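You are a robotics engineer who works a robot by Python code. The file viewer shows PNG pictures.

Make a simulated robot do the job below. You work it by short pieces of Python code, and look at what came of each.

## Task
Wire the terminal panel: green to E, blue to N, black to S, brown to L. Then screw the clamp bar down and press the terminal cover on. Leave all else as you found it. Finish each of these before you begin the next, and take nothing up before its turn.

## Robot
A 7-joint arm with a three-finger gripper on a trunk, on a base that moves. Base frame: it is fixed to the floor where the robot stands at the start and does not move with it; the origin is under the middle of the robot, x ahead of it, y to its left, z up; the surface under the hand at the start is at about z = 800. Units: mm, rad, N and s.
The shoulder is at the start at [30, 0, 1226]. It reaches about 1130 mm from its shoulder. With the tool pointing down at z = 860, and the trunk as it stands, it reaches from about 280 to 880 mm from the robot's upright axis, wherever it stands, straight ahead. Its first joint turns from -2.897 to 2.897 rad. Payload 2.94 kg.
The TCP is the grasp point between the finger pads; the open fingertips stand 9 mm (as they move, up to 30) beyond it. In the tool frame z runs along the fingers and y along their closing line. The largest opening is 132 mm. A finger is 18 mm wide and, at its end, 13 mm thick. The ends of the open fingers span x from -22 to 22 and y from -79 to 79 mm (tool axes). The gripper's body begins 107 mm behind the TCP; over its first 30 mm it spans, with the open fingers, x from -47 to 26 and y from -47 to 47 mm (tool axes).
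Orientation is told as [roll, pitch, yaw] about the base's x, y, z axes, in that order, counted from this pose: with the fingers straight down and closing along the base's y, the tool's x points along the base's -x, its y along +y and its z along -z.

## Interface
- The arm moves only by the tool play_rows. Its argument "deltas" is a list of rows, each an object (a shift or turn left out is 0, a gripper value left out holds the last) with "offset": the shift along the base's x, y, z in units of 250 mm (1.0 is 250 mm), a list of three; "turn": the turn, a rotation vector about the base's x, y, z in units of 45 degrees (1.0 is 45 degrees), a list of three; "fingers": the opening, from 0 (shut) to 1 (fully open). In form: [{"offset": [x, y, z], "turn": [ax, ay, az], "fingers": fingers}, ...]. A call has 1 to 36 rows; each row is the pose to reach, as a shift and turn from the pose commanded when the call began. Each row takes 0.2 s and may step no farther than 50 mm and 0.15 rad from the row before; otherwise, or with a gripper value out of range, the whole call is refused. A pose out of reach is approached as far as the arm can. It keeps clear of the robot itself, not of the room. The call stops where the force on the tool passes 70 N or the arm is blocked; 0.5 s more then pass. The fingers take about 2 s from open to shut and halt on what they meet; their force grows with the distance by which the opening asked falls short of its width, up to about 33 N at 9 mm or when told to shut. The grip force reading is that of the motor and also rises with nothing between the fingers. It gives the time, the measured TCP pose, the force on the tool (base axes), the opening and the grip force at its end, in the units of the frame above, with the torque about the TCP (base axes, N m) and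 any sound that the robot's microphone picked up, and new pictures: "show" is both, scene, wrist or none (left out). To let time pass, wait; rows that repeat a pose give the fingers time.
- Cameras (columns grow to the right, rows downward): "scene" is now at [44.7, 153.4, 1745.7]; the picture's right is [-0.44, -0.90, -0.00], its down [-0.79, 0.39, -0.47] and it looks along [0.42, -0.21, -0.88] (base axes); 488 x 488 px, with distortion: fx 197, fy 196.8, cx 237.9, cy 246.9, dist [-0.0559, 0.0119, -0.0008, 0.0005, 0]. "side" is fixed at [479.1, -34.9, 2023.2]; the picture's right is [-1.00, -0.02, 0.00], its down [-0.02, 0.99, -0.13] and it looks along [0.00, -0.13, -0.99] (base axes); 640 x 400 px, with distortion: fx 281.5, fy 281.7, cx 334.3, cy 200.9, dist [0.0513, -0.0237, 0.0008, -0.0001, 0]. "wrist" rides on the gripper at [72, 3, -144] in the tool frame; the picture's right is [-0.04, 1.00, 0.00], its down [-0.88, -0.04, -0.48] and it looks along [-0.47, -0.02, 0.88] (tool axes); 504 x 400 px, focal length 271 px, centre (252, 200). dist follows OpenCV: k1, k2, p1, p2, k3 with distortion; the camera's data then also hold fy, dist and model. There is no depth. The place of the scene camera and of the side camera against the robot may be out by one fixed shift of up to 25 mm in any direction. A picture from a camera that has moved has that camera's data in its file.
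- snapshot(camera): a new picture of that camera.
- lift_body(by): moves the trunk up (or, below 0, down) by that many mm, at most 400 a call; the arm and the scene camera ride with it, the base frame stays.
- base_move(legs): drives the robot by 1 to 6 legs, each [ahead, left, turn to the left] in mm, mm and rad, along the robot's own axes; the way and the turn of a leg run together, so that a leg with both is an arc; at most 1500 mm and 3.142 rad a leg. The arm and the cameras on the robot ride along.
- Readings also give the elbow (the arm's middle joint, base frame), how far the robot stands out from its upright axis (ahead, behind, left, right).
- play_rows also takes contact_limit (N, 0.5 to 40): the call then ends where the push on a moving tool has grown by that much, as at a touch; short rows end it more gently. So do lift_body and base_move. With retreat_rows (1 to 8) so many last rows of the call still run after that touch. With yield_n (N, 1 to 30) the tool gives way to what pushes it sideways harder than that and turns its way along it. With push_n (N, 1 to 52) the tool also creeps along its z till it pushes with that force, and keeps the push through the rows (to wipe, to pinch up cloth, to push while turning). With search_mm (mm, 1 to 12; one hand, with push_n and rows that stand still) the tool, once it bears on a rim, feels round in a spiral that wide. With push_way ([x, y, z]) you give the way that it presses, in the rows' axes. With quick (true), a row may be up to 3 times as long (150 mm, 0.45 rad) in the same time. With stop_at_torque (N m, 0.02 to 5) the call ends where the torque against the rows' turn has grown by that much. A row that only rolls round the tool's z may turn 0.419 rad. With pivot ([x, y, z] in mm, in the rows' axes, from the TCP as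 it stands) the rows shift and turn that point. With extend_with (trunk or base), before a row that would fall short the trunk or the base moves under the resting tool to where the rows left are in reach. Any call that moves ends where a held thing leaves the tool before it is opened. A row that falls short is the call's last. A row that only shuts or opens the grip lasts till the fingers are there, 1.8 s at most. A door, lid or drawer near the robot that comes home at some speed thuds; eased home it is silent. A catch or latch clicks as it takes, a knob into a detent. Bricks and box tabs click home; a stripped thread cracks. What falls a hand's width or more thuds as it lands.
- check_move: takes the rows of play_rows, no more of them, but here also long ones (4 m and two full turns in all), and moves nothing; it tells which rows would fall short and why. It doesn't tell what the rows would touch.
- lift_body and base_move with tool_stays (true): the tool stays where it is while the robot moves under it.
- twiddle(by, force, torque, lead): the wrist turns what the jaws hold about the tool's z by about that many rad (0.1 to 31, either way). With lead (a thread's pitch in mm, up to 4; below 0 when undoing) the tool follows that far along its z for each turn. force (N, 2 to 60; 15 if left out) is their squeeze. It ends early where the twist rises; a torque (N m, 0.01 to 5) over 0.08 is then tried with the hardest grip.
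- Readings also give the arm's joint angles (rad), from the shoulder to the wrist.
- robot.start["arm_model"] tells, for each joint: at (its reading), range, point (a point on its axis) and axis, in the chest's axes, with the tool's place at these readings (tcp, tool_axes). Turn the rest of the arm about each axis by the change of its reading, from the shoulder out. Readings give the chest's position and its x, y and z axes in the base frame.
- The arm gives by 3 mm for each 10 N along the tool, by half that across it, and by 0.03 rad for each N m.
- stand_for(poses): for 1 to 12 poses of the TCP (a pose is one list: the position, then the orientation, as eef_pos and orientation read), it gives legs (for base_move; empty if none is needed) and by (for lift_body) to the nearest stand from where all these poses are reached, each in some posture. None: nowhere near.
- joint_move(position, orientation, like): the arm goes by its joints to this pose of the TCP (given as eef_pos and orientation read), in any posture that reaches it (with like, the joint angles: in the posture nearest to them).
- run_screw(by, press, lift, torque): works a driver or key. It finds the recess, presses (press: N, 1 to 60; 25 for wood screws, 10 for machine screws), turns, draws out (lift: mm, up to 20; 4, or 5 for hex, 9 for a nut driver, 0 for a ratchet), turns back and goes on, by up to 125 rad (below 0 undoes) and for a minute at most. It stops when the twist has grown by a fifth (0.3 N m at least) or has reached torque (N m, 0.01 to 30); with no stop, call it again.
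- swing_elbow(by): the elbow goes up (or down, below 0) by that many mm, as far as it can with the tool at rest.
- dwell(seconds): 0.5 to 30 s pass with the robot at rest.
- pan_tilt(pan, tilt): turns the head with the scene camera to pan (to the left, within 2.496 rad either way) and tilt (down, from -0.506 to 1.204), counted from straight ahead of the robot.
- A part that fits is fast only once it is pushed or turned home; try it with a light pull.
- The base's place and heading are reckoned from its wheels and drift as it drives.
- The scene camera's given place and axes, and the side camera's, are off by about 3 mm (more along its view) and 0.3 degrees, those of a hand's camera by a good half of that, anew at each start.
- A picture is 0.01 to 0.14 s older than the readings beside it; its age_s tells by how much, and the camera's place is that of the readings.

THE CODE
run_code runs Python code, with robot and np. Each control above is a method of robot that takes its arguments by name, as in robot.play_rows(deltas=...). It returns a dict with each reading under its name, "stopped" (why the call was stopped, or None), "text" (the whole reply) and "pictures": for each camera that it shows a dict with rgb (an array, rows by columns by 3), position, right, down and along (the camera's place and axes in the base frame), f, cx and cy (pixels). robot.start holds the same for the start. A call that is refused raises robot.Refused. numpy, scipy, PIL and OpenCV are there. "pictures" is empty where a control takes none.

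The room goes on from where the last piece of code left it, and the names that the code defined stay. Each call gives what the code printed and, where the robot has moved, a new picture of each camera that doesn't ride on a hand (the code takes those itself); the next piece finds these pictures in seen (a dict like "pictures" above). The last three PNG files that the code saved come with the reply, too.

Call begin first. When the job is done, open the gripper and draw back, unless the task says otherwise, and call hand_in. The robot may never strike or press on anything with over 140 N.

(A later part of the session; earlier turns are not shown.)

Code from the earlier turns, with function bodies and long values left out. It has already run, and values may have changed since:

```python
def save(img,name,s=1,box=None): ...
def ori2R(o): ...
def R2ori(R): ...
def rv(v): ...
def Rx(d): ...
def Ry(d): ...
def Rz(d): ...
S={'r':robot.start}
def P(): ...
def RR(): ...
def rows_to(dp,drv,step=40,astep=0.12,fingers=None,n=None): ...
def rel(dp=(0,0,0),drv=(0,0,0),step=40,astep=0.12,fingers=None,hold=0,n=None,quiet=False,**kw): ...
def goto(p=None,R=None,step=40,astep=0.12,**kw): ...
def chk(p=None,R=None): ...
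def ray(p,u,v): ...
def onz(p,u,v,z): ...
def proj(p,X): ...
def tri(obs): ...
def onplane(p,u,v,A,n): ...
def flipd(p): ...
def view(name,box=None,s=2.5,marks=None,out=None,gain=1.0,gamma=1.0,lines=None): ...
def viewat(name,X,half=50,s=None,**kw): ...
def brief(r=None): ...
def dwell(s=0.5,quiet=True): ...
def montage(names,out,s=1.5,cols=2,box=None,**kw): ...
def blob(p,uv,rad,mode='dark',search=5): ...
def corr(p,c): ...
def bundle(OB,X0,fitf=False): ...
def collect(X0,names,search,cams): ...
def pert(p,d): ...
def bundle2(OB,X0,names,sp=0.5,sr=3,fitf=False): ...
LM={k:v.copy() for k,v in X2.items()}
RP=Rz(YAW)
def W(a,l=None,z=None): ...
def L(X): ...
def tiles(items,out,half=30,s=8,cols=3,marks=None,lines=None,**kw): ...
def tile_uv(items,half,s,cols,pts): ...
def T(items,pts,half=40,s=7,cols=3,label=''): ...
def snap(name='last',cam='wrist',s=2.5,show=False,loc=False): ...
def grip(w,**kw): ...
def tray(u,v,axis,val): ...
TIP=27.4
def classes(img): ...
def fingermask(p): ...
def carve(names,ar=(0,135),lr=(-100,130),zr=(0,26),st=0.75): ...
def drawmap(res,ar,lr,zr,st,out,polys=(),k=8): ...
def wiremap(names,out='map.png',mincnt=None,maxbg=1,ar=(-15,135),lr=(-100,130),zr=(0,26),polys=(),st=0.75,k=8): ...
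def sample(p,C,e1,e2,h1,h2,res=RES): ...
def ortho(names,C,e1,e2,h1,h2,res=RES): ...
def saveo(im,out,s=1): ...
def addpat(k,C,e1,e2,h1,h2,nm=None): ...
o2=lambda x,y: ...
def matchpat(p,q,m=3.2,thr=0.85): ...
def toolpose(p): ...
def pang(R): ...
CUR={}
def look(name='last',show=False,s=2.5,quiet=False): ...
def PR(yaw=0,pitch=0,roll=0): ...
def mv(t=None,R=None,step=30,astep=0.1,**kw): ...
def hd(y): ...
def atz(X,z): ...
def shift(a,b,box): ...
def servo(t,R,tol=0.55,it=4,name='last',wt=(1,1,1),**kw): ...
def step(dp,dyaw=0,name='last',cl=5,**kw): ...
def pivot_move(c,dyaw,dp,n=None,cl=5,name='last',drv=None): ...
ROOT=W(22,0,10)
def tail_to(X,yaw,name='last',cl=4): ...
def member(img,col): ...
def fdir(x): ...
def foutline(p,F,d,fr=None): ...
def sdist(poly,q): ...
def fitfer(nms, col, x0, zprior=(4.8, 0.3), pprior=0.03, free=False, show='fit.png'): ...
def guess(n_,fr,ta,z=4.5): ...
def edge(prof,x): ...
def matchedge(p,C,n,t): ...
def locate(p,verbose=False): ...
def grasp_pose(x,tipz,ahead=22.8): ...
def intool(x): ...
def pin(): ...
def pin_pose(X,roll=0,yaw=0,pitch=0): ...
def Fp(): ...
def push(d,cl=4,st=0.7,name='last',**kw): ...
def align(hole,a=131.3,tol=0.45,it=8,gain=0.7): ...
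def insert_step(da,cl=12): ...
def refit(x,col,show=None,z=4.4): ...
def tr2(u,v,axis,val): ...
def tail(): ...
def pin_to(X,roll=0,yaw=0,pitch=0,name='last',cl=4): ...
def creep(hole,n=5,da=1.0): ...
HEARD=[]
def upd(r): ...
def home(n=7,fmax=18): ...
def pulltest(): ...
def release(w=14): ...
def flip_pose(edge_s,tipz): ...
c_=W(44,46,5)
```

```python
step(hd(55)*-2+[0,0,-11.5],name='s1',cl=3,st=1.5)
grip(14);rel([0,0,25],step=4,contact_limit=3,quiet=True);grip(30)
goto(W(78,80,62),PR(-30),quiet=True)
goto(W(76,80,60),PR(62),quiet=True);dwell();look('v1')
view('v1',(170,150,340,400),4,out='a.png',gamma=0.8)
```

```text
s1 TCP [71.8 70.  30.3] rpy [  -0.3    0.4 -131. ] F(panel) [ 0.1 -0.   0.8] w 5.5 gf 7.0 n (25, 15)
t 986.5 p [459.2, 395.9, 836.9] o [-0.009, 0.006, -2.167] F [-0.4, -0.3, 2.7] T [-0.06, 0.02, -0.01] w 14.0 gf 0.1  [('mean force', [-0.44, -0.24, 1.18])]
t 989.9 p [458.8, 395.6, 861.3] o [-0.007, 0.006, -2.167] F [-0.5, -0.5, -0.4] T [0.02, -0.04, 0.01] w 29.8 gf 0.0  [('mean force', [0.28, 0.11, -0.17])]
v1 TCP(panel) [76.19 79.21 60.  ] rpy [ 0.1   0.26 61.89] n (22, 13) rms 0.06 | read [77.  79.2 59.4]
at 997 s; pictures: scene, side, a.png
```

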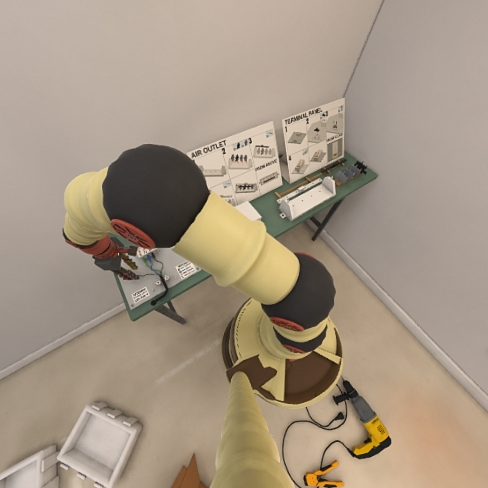

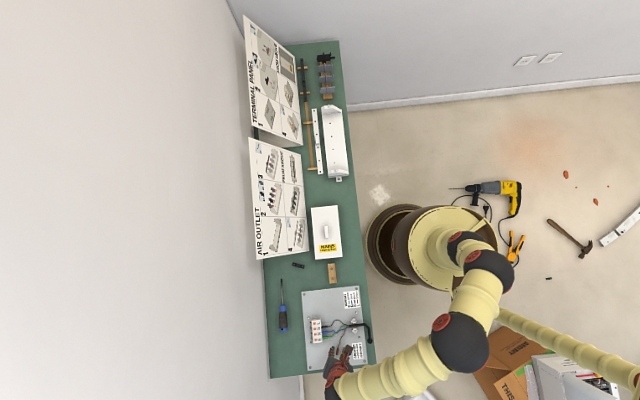

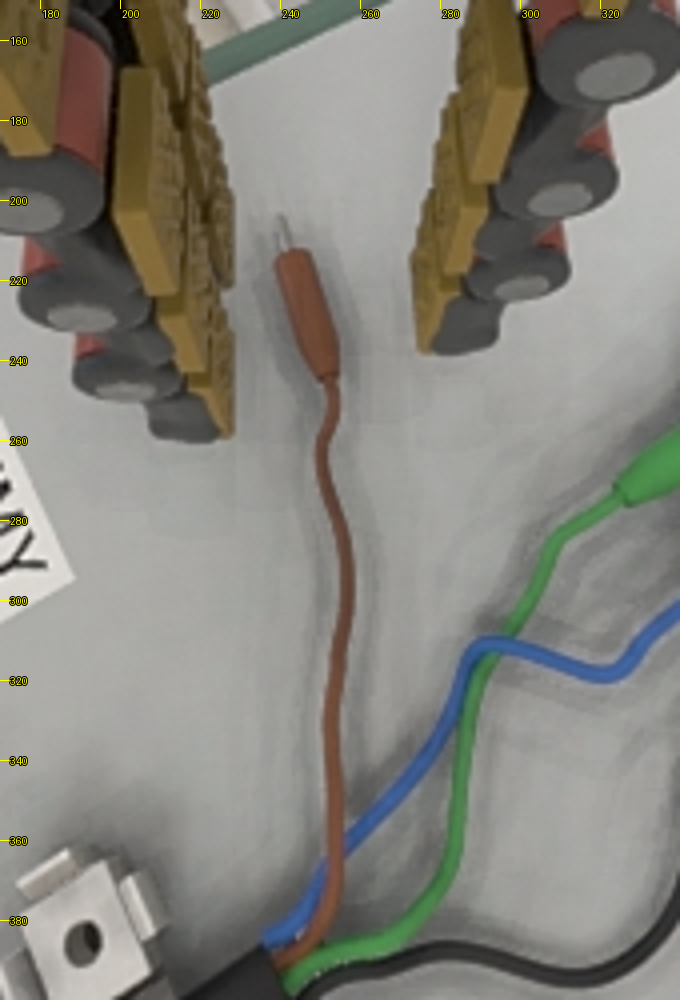

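```python
xr=np.array(guess('v1',(243.0,214.7),(251.7,244)))
xr=refit(xr,'brown')
grip(18)
def pose2(x,dy,tipz,ahead=23.2):
    h=np.degrees(x[3]);gp=W(x[:3])-hd(h)*12
    return atz(gp-hd(h+dy)*(ahead-12),TIP+tipz),PR(h+dy)
t,R=pose2(xr,-8,12);mv(t,R,step=5,contact_limit=4,quiet=True);dwell();xr=refit(xr,'brown')
t,R=pose2(xr,-8,1.7);mv(t,R,step=2,contact_limit=3,quiet=True);dwell(0.5,False);xr=refit(xr,'brown')
print(L(CUR['t']))
view('v1',(190,170,320,300),7,out='a.png',gamma=0.8)
```

```text
guess [ 81.4 101.2   4.5] len 25.5 head 75.4
brown front [ 81.44 101.56   4.39] heading 76.2 pitch -0.1 [] cost 0.03
in tool: front [-22.43   5.81  55.52] yaw 14.4 pitch 0.2
t 998.1 p [462.3, 405.0, 866.3] o [-0.001, 0.007, 1.198] F [0.2, -0.3, -0.3] T [-0.01, 0.02, -0.01] w 18.3 gf 0.1  [('mean force', [-0.05, 0.1, 0.22])]
brown front [ 81.74 101.53   4.39] heading 75.3 pitch -0.1 [] cost 0.05
in tool: front [-23.59   1.14  34.76] yaw 6.7 pitch -0.4
t 1002.0 p [459.4, 404.6, 834.3] o [-0.003, 0.001, 1.29] F [-0.1, -0.5, 0.6] T [-0.03, 0.01, 0.03] w 18.3 gf 0.1 STOP stopped in row 5: the force on the tool changed by as much as was asked; the commanded pose now lies on the row's line, as far along as the tool got [('stopped in row 5', "the force on the tool changed by as much as was asked; the commanded pose now lies on the row's line, as far along as the tool got")]
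t 1002.6 p [459.4, 404.6, 834.3] o [-0.003, 0.001, 1.29] F [-0.7, -0.4, 1.7] T [0.01, 0.02, -0.01] w 18.3 gf 0.6  [('mean force', [-0.35, 0.31, 0.42])]
brown front [ 81.93 101.64   4.38] heading 75.2 pitch -0.2 [] cost 0.06
in tool: front [-23.73   1.09  24.43] yaw 8.1 pitch -0.1
[73.65252239 79.4098831  28.83541537]
at 1003 s; pictures: scene, side, a.png
```

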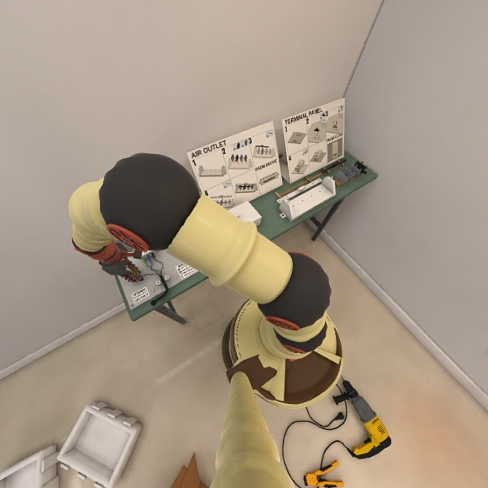

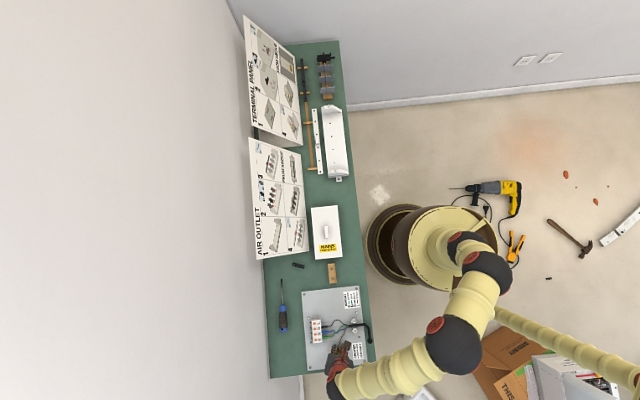

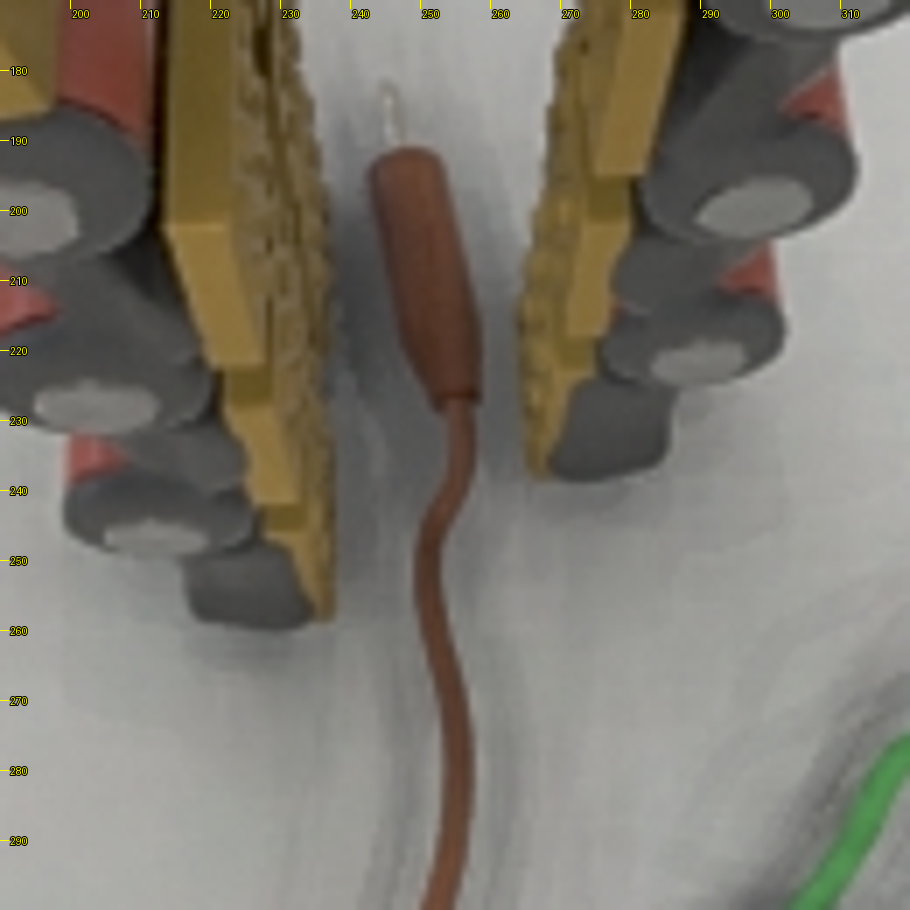

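```python
rel(hd(67)*0.6+[0,0,0.4],quiet=True);grip(1.5);dwell(0.5);look('v1')
step(hd(60)*-8+[0,0,20],name='v2')
montage(['v1','v2'],'a.png',s=10,box=(220,170,280,250),gamma=0.7)
```

```text
t 1004.5 p [459.8, 406.4, 836.4] o [-0.003, 0.001, 1.29] F [-0.5, 0.4, 0.1] T [0.04, 0.03, -0.01] w 8.3 gf 32.9  [('mean force', [0.02, -0.04, -0.12])]
v1 TCP(panel) [74.04 80.22 29.2 ] rpy [-0.15  0.15 67.09] n (21, 10) rms 0.05 | read [74.3 81.9 30.3]
v2 TCP [70.9 73.6 50.1] rpy [-0.2  0.2 67.1] F(panel) [ 0.2 -0.1 -0.1] w 8.3 gf 33.3 n (24, 10)
at 1008 s; pictures: scene, side, a.png
```

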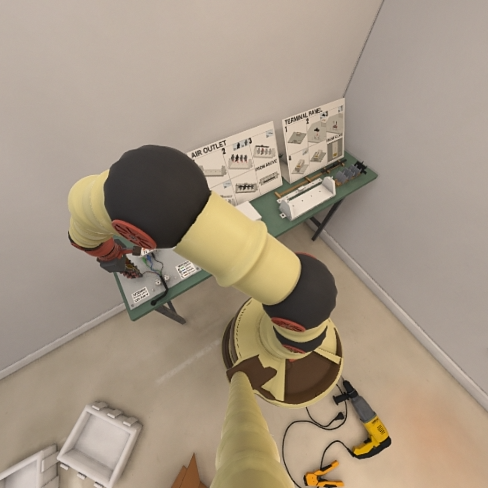

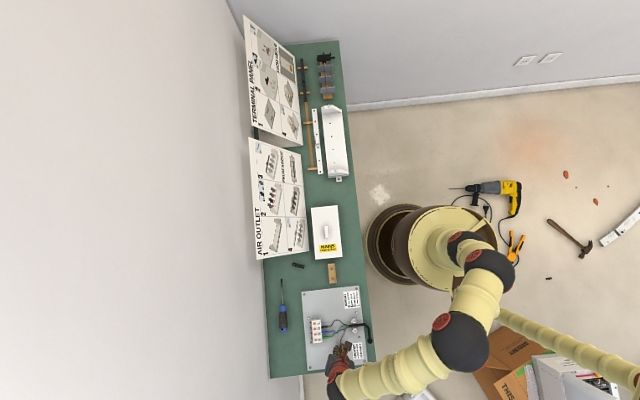

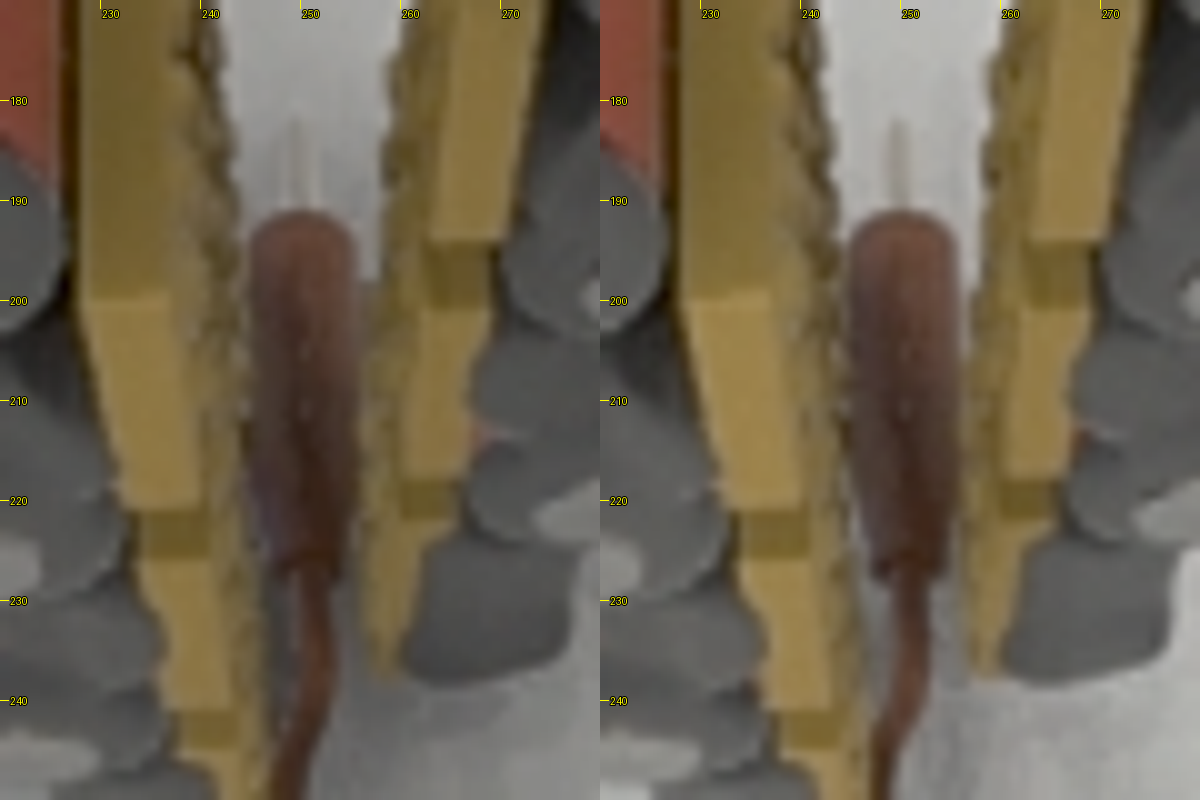

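```python
PT=tr2(249.7,181.8,2,25.5);TL=tr2(250.8,227,2,23.3);d=PT-TL;fy=np.degrees(np.arctan2(d[1],-d[0]));print(PT,TL,np.linalg.norm(d),fy)
pin_to((105,75,42),0,40,name='s1')
pin_to((125,15,45),8,5,name='s2')
pin_to((123,-30,36),26,0,-3,name='s3')
pin_to((126,-30,16.2),26,0,-3,name='s4')
montage(['s2','s3','s4'],'a.png',s=2.4,box=(130,130,380,400),cols=3)
```

```text
[-34.09848598  -0.40918599  25.5       ] [ 2.32999812  0.2112827  23.3       ] 36.5001292464028 -0.9757968433899129
s1 TCP [78.6 54.1 66.8] rpy [ 0.3 -0.2 41.1] F(panel) [0.2 0.1 0.1] w 8.3 n (24, 15) q7 -0.129
  pin [104.6  76.4  41.4] tail [76.7 52.9 43.4] dist 83.1
s2 TCP [92.4  7.3 70.9] rpy [ 7.9 -0.8  6.1] F(panel) [-0.2  0.1  0.2] w 8.3 n (19, 20) q7 0.209
  pin [126.3  14.   46.1] tail [90.  10.5 47.9] dist 78.5
s3 TCP [ 86.6 -40.1  57.3] rpy [25.9 -3.1 -0.8] F(panel) [-0.3 -0.  -0.3] w 8.3 n (24, 11) q7 -0.382
  pin [122.1 -29.8  36. ] tail [ 85.6 -29.7  36.3] dist 74.9
s4 TCP [ 89.8 -41.6  37.7] rpy [25.8 -3.  -0.3] F(panel) [0.  0.5 0.4] w 8.3 n (16, 9) q7 -0.428
  pin [125.1 -31.   16.4] tail [ 88.6 -31.2  16.7] dist 73.9
at 1024 s; pictures: scene, side, a.png
```

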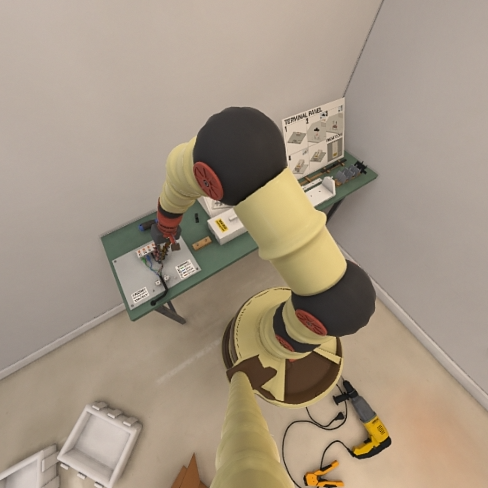

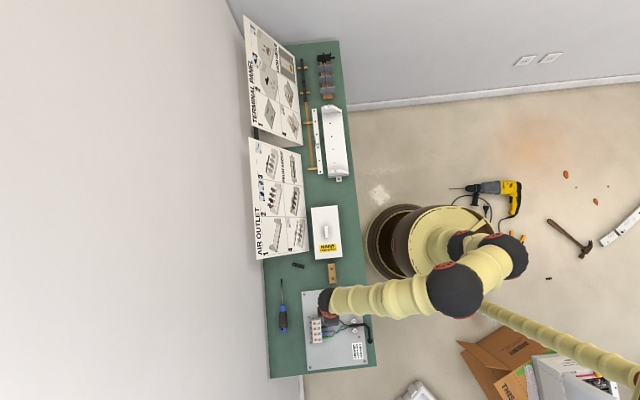

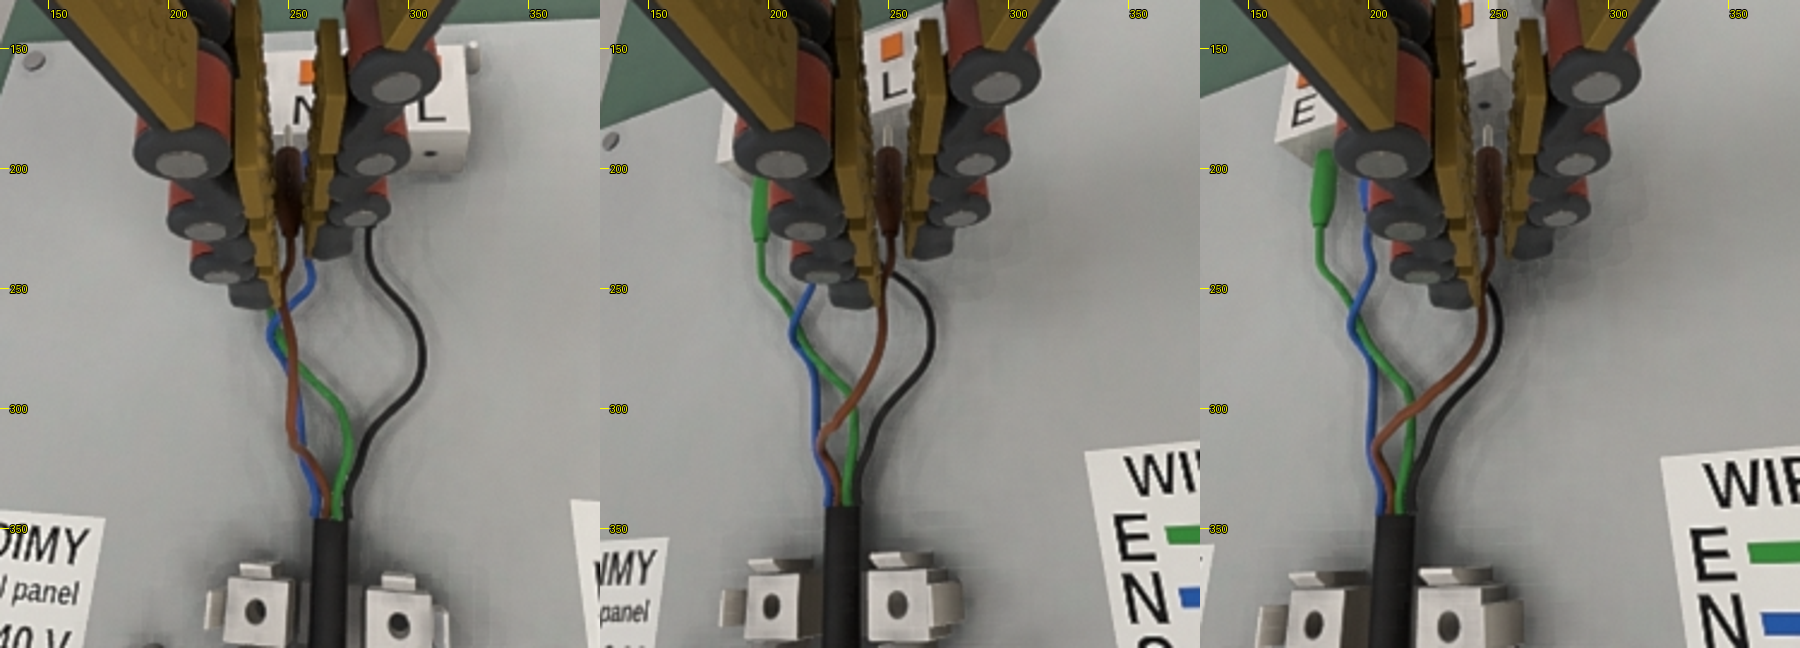

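```python
t,R=pin_pose((129,-29.9,16.0),26,0,-3);servo(t,R,step=2,contact_limit=4,it=2)
print(L(pin()))
creep((-29.85,15.95),8)
view('last',(205,145,300,260),9,out='a.png',gamma=0.7,marks=[LM['hL'],pin()])
```

```text
servo 2 TCP [ 93.94 -40.94  36.83] err [ 0.33 -0.49 -0.37] rpy [26.15 -3.2  -0.32] n (17, 8) F [0.06, -0.2, 0.4]
[129.33193926 -30.270537    15.69938979]
pin [130.15 -29.06  15.17] F [ 0.3 -0.2  0.2] T [ 0.04 -0.01 -0.01] w 8.3 n (17, 9) []
pin [131.33 -29.2   16.05] F [-0.   0.  -0.2] T [0.01 0.01 0.  ] w 8.3 n (16, 9) []
pin [131.85 -29.26  16.26] F [-0.2  0.2  0.4] T [-0.01  0.    0.01] w 8.3 n (16, 8) []
pin [133.35 -29.89  15.55] F [ 0.5 -0.1  0.3] T [-0.01 -0.03 -0.04] w 8.3 n (12, 8) []
pin [133.6  -30.58  16.36] F [-0.2  0.8 -0.2] T [0.45 0.12 0.33] w 8.3 n (12, 8) []
pin [134.54 -30.05  16.28] F [-0.8 -0.7  0.2] T [ 0.01 -0.   -0.07] w 8.3 n (7, 8) []
pin [135.91 -29.95  16.25] F [-2.  -1.4  1.9] T [ 0.01 -0.   -0.02] w 8.3 n (7, 9) []
at 1036 s; pictures: scene, side, a.png
```

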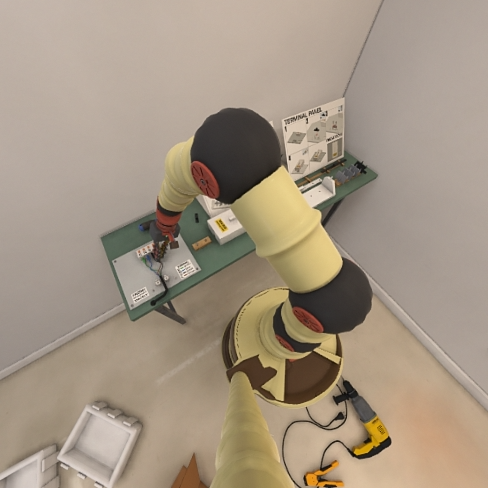

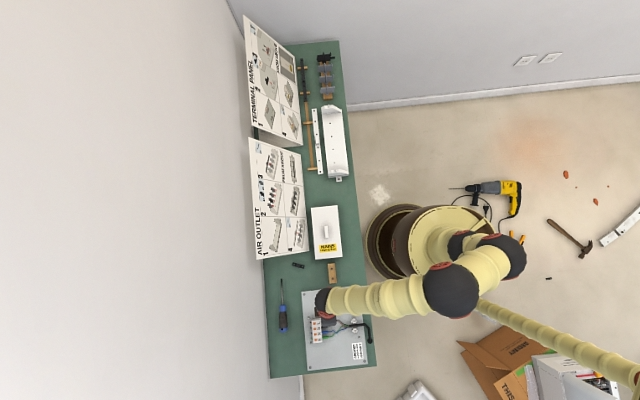

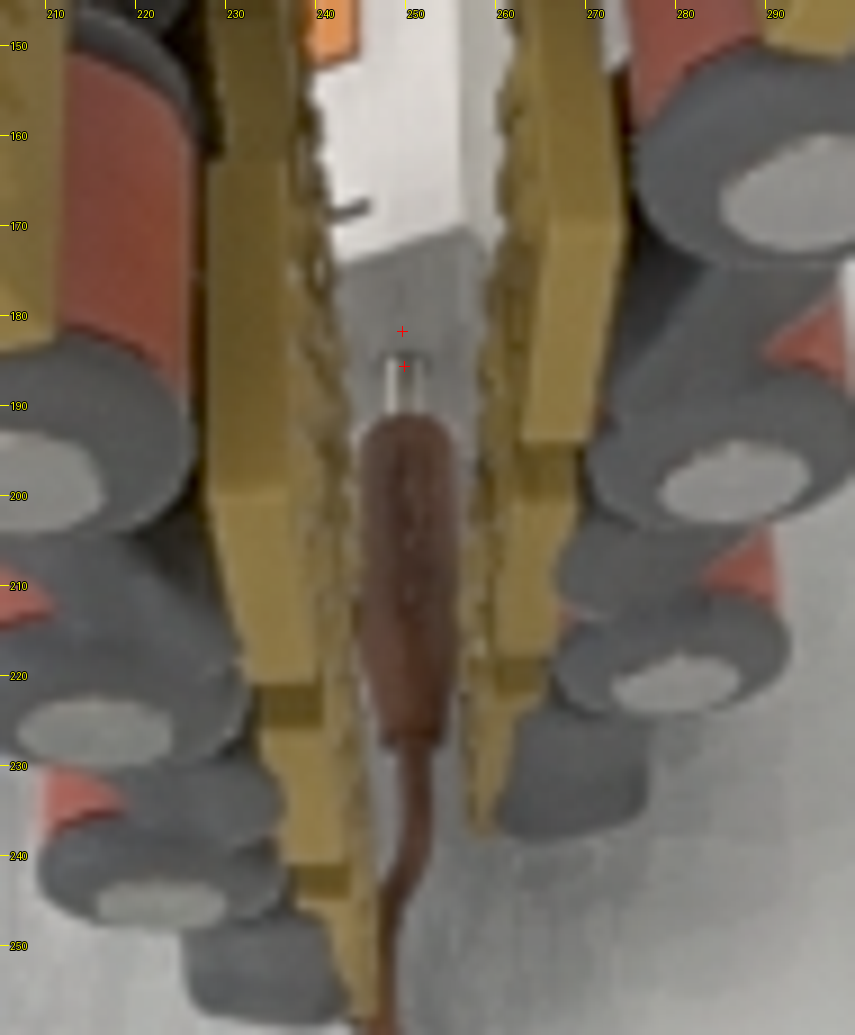

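```python
h=len(HEARD);home()
for i in range(3):
    if Fp()[0]<-11.5: break
    insert_step(1.5,cl=8)
view('last',(225,165,275,215),16,out='a.png',gamma=0.7,marks=[LM['hL'],pin()])
if len(HEARD)>h: pulltest()
```

```text
pin [137.39 -29.9   16.19] F [-2.8  0.4  1.5] T [ 0.02 -0.    0.07] w 8.3 n (7, 8) []
pin [138.71 -29.84  16.2 ] F [-5.5 -1.9  1.9] T [ 0.02  0.04 -0.01] w 8.3 n (7, 8) []
pin [139.59 -29.58  15.95] F [-7.  -2.   0.4] T [0.   0.1  0.03] w 8.3 n (7, 8) []
pin [142.73 -29.54  15.89] F [-6.2 -1.  -0.8] T [-0.04  0.15  0.03] w 8.3 n (8, 10) [('heard', 'snap')]
[(1042.1, 'snap')]
pin [143.34 -29.53  15.89] F [-6.3  0.2 -0.2] T [0.01 0.11 0.06] w 8.3 n (8, 10) []
pin [143.87 -29.49  15.83] F [-10.   -1.3   0.4] T [-0.01  0.17  0.01] w 8.3 n (8, 10) []
pin [143.87 -29.48  15.77] F [-12.4   0.7   0.8] T [0.06 0.17 0.14] w 8.3 n (8, 10) []
pin [143.91 -29.53  15.7 ] F [-9.7  2.2  2.6] T [0.06 0.12 0.15] w 8.3 n (8, 10) []
pin [143.9  -29.58  15.76] F [-3.3  2.2 -1.1] T [0.05 0.14 0.11] w 8.3 n (8, 10) []
pin [143.89 -29.59  15.74] F [-2.1  0.9 -0. ] T [-0.01  0.02  0.04] w 8.3 n (8, 10) []
pin [143.92 -29.59  15.77] F [ 3.8 -0.  -1.9] T [ 0.02 -0.04 -0.05] w 8.3 n (8, 9) []
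at 1053 s; pictures: scene, side, a.png
```

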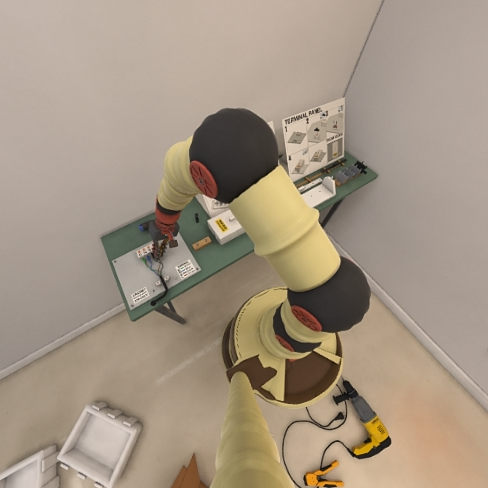

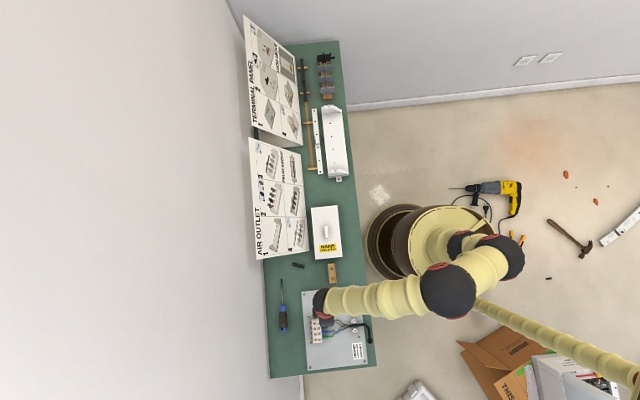

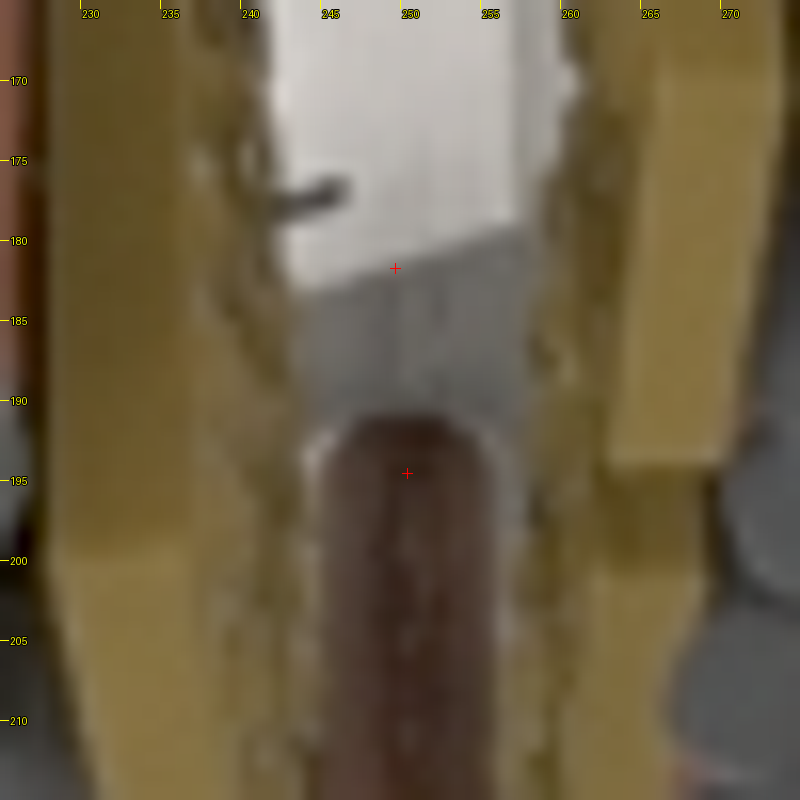

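```python
push((1,0,-0.3),cl=8)
release()
goto(W(100,0,90),PR(0),quiet=True);grip(132)
goto(W(150,0,70),PR(0,30),quiet=True);dwell();look('w1')
goto(W(120,0,70),PR(90,0),quiet=True);dwell();look('w2')
viewat('w1',W(118,0,16),(70,45),s=8,out='a.png',gamma=0.8,lines=[[W(132.7,42,20),W(132.7,-42,20)],[W(106,42,16),W(106,-42,16)]])
viewat('w2',W(118,0,16),(50,70),s=7,out='b.png',gamma=0.8,lines=[[W(106,42,16),W(106,-42,16)]])
for col,l in (('green',30),('blue',10),('black',-10),('brown',-30)): fitfer(['w1','w2'],col,[132.5,l,16,0,0],zprior=(16,.2),pprior=0.05,show=None)
```

```text
pin [143.92 -29.58  15.78] F [ 4.4  0.3 -2. ] T [-0.02 -0.09 -0.02] w 8.3 n (8, 9) []
t 1055.7 p [508.9, 290.3, 843.1] o [0.452, -0.056, 0.108] F [-0.6, -0.8, -0.1] T [-0.02, 0.0, 0.02] w 13.7 gf 0.6  [('mean force', [-0.48, -0.13, -0.21])]
t 1056.2 p [508.4, 290.4, 842.6] o [0.452, -0.057, 0.108] F [-0.3, 0.9, -0.2] T [-0.01, 0.0, -0.01] w 13.7 gf 0.2  [('mean force', [0.05, 0.26, -0.18])]
t 1062.2 p [495.4, 331.4, 896.2] o [0.001, -0.001, 0.123] F [0.1, -0.5, 1.2] T [-0.04, -0.02, -0.04] w 132.0 gf 0.1  [('mean force', [-0.05, 0.06, 0.01])]
w1 TCP(panel) [150.03  -3.61  70.07] rpy [-0.13 30.04 -0.3 ] n (32, 21) rms 0.08 | read [149.8  -2.5  70.1]
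w2 TCP(panel) [118.7   -0.52  68.36] rpy [ 0.41 -0.   90.08] n (20, 19) rms 0.14 | read [118.9   0.5  68.8]
w1 box (177, 200, 317, 290) s 8
w2 box (201, 169, 301, 309) s 7
green front [131.    30.28  16.07] heading 2.3 pitch -2.7 [] cost 0.07
blue front [131.48  10.46  15.99] heading 1.4 pitch -4.3 [] cost 0.09
black front [132.3   -9.87  16.  ] heading 0.2 pitch -1.1 [] cost 0.33
brown front [131.95 -30.08  16.15] heading 0.4 pitch -4.3 [] cost 0.08
at 1068 s; pictures: scene, side, a.png, b.png
```

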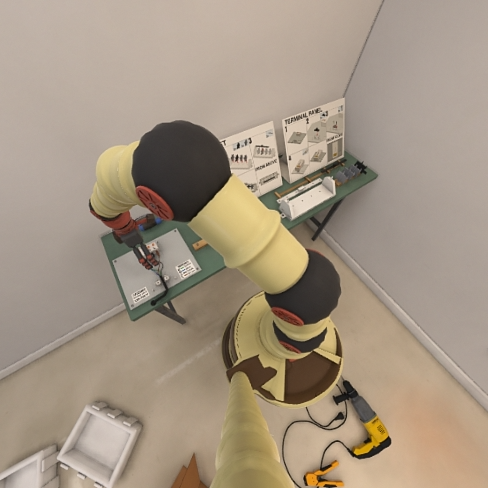

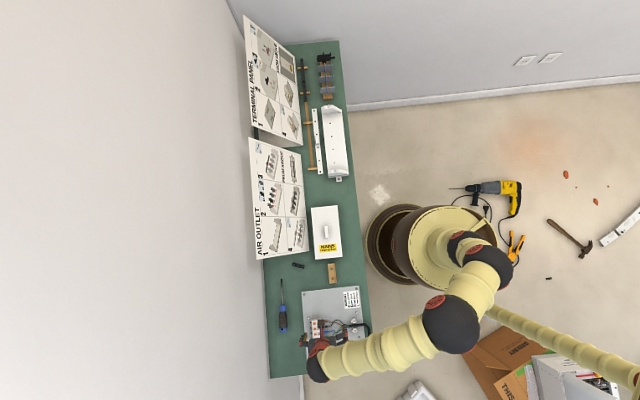

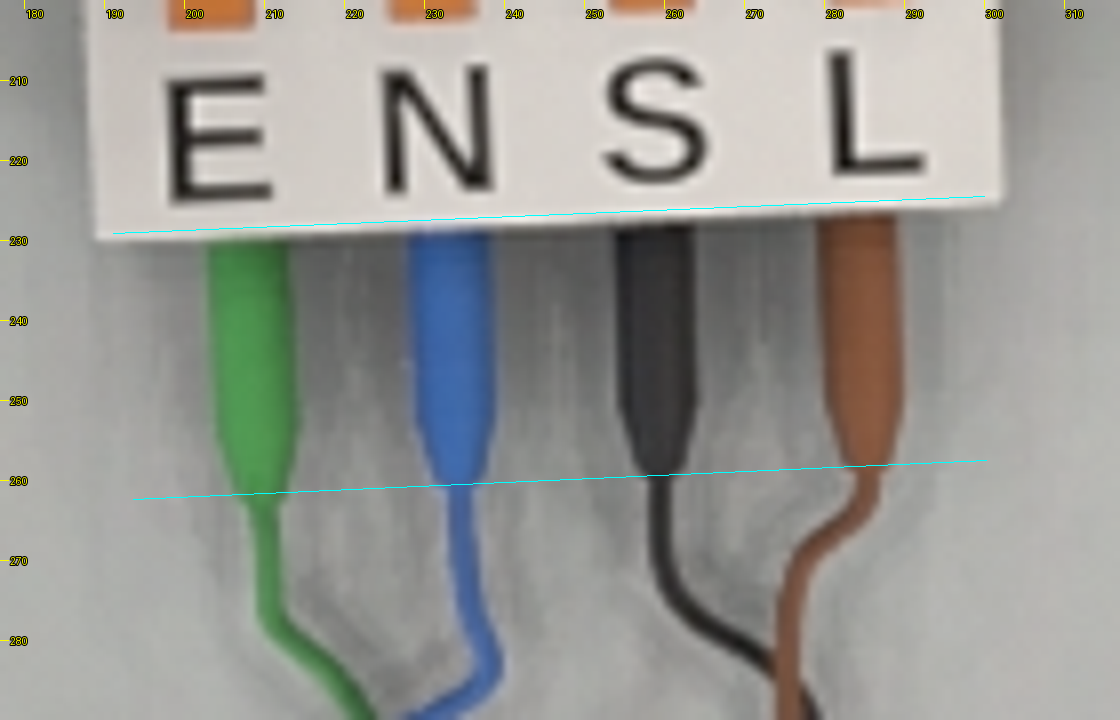

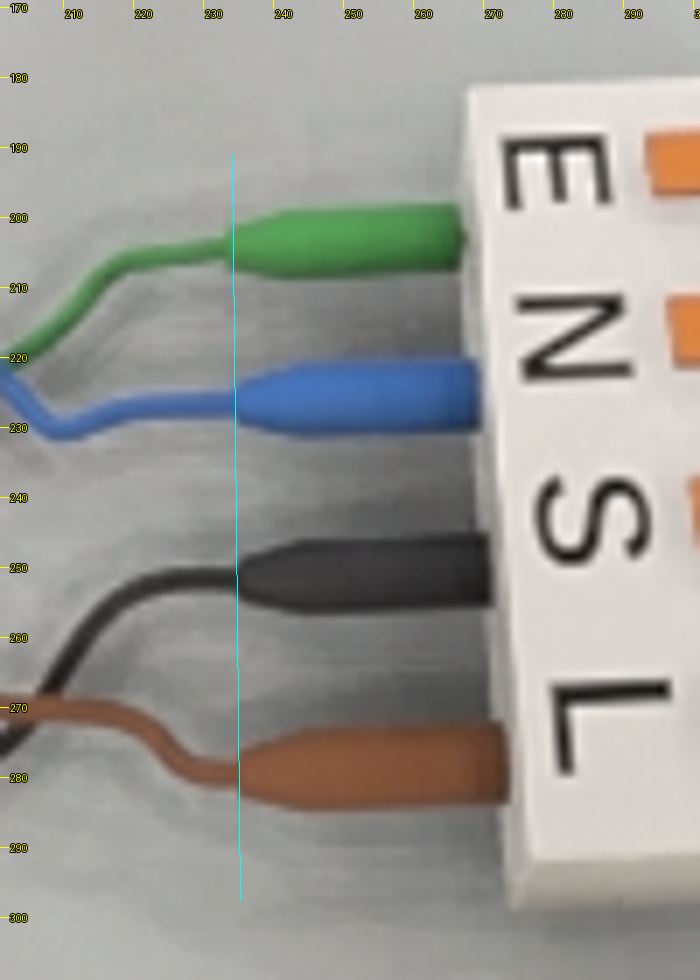

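```python
PT=np.array([-35.0,0,24.6]);fy=0
goto(W(110,35,85),PR(0),quiet=True);grip(14);look(quiet=True)
t,R=pin_pose((142.7,30.1,15.9),-26,0,0)
mv(t-R[:,2]*28,R,quiet=True);dwell();look(quiet=True)
servo(t-R[:,2]*12,R,step=4,contact_limit=3,it=3)
view('last',(205,145,300,280),7,out='a.png',gamma=0.7)
r=mv(t,None,step=1.5,contact_limit=3,quiet=True);dwell();look();print(L(pin()),Fp())
view('last',(205,145,300,280),7,out='b.png',gamma=0.7)
```

```text
t 1073.0 p [501.9, 363.0, 891.2] o [0.004, 0.002, 0.118] F [0.3, 0.6, 0.2] T [0.04, -0.01, 0.02] w 14.1 gf 0.1  [('mean force', [0.08, 0.12, 0.0])]
servo 3 TCP [108.03  45.53  49.16] err [ 0.33 -0.61  0.37] rpy [-25.92  -0.22  -0.13] n (13, 20) F [-0.16, -0.12, -0.22]
last TCP(panel) [107.64  41.12  36.78] rpy [-25.93  -0.24  -0.11] n (12, 18) rms 0.06 | read [107.4  41.3  37.6]
[142.71594012  30.30074915  14.80826773] [ 0.  -0.2 -0.3]
at 1082 s; pictures: scene, side, a.png, b.png
```

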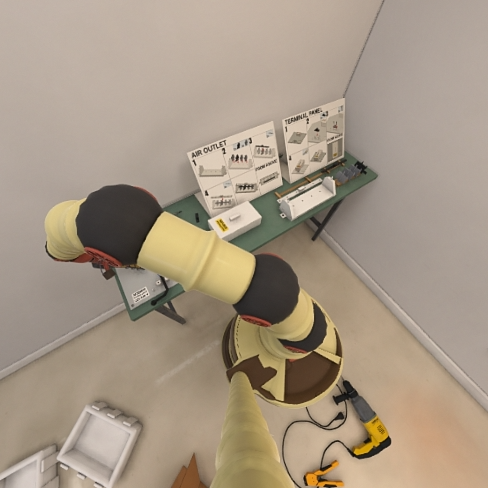

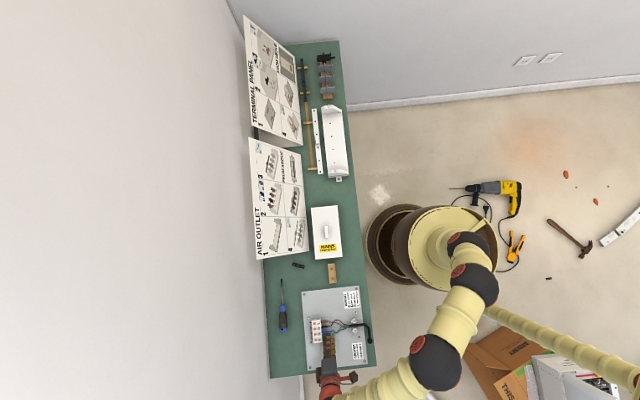

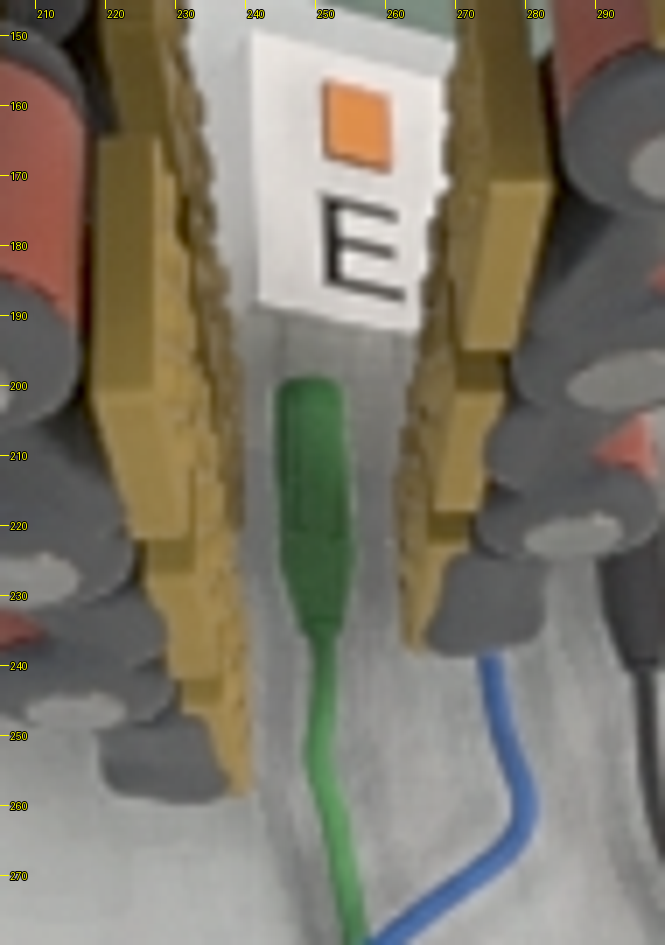

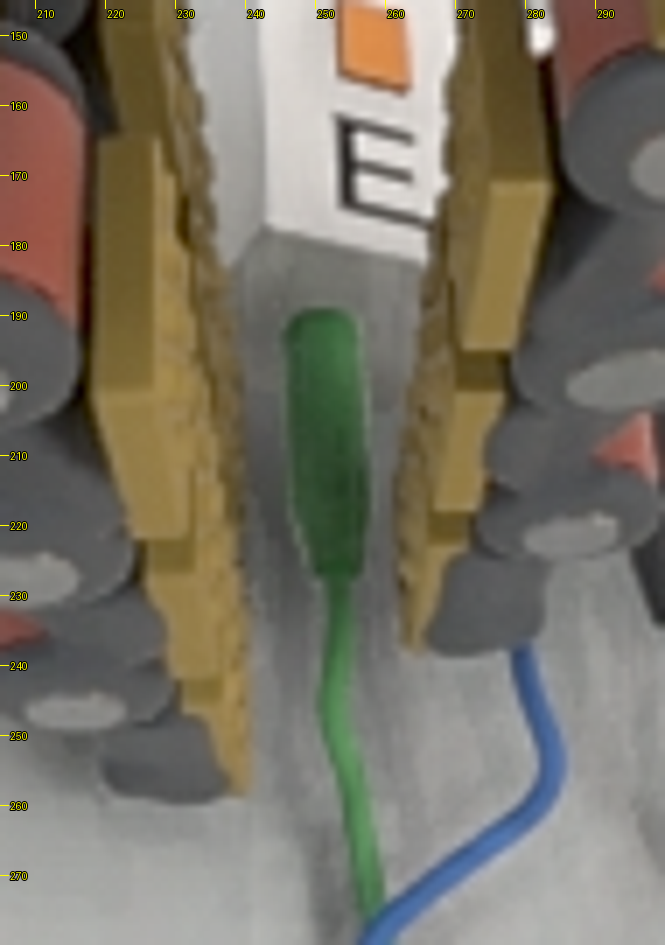

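```python
grip(2);dwell(0.5);look(quiet=True);print(L(pin()),Fp())
for i in range(5):
    if Fp()[0]<-11.5: break
    insert_step(1.6,cl=8)
push((-3.5,0,0),cl=16)
view('last',(205,145,300,280),7,out='b.png',gamma=0.7)
```

```text
t 1083.6 p [497.0, 370.1, 843.8] o [-0.452, -0.004, 0.116] F [-1.3, 0.3, 0.9] T [0.02, 0.07, -0.03] w 7.7 gf 32.9  [('mean force', [-0.17, -0.44, 0.11])]
[142.37187492  30.42814652  14.93008292] [-1.9 -0.6  0.2]
pin [143.26  30.37  14.85] F [-6.4  0.9  0.1] T [ 0.01  0.15 -0.01] w 7.7 n (13, 19) []
pin [143.24  30.25  14.9 ] F [-10.5  -0.8  -0.7] T [ 0.01  0.21 -0.1 ] w 7.7 n (12, 19) []
pin [143.24  30.21  14.88] F [-13.4  -0.6   1.6] T [-0.03  0.2  -0.12] w 7.7 n (12, 20) []
pin [143.25  30.21  14.82] F [-6.5  0.2 -0. ] T [-0.    0.13 -0.05] w 7.7 n (13, 18) []
at 1090 s; pictures: scene, side, b.png
```

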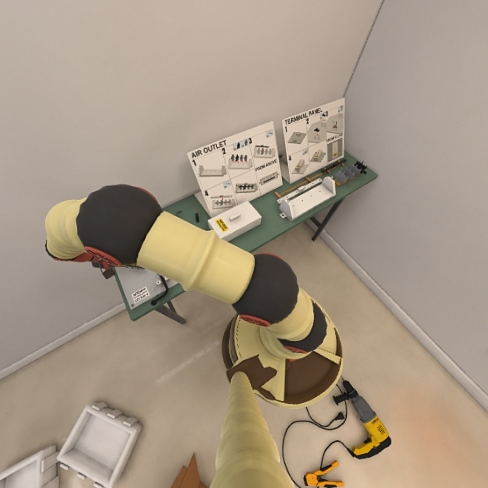

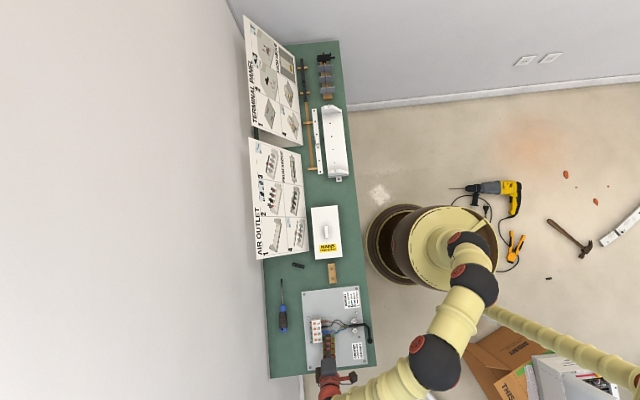

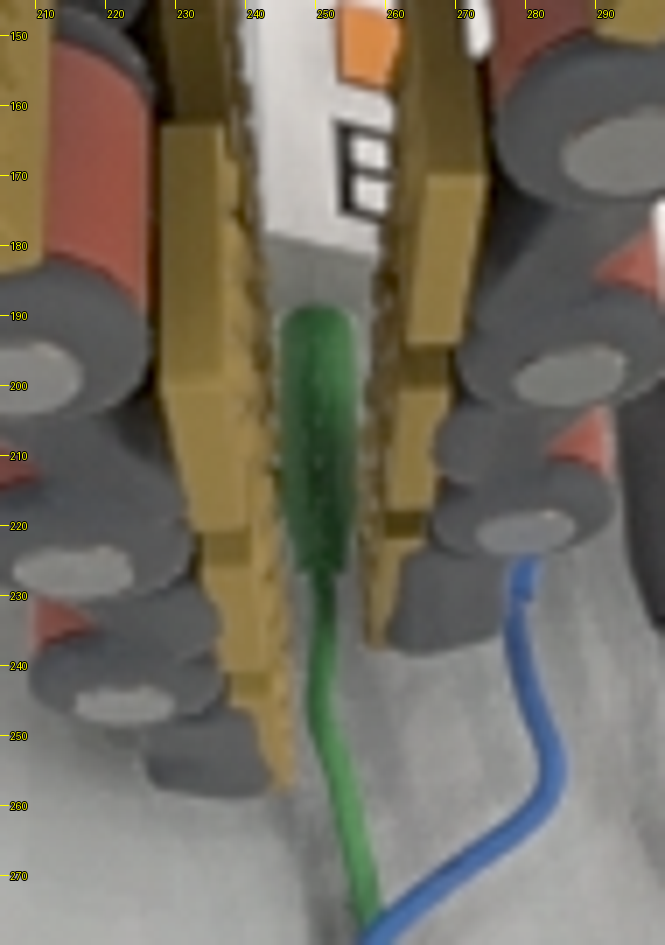

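```python
import inspect
push((-2,0,0),cl=16)
print(Fp())
release()
brief()
print(L(P()),pang(RR()))
```

```text
pin [143.21  30.14  14.87] F [-2.9  0.1 -0.1] T [0.01 0.1  0.  ] w 7.7 n (12, 17) []
[-2.9  0.1 -0.1]
t 1092.6 p [499.0, 371.6, 843.1] o [-0.452, -0.001, 0.116] F [-0.5, -0.1, 0.5] T [-0.01, 0.02, 0.01] w 13.5 gf 0.1  [('mean force', [-1.24, -0.3, -0.06])]
t 1093.2 p [498.8, 371.6, 843.0] o [-0.452, -0.001, 0.118] F [0.5, -0.1, 0.7] T [0.0, 0.0, 0.01] w 13.5 gf 0.0  [('mean force', [0.39, 0.07, -0.17])]
t 1096.0 p [494.1, 385.8, 876.7] o [-0.452, -0.001, 0.116] F [-0.3, 0.5, 0.3] T [0.01, -0.01, -0.01] w 13.5 gf 0.1  
[105.95464844  57.39545597  70.6       ] [-25.89769234  -0.05729578  -0.12433864]
at 1096 s; pictures: scene, side
```

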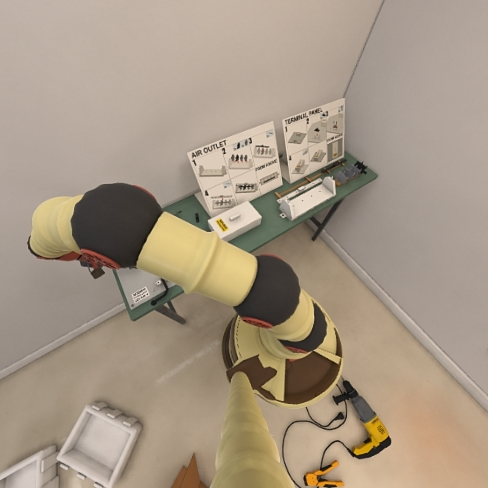

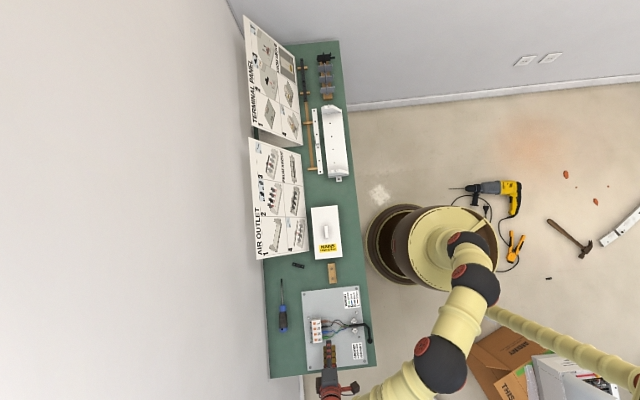

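```python
goto(W(100,20,100),PR(0))
goto(W(105,0,85),PR(0))
dwell(0.6)
look('v1',show=True)
print(S['r'].get('joints'), [k for k in S['r'].keys()])
```

```text
t 1097.3 p [493.6, 347.3, 904.5] o [0.001, -0.007, 0.117] F [0.4, 0.7, -0.1] T [-0.02, 0.01, -0.02] w 13.5 gf 0.1  
t 1098.0 p [499.4, 330.5, 890.5] o [0.004, 0.004, 0.12] F [1.1, -0.9, -0.4] T [0.04, 0.0, 0.01] w 13.5 gf 0.0  
v1 TCP(panel) [104.12   0.69  85.5 ] rpy [ 0.06  0.29 -0.04] n (10, 23) rms 0.04 | read [104.3   2.   84.4]
None ['stopped', 'text', 'time_s', 'eef_pos', 'orientation', 'force', 'mean force', 'torque', 'grip_width', 'gripper_force', 'joint angles', 'elbow', 'trunk travel left (down, up)', 'robot x, y, heading', 'stands out', 'chest position', 'chest axes', 'head pan, tilt', 'pictures']
at 1099 s; pictures: scene, side, v1.png
```

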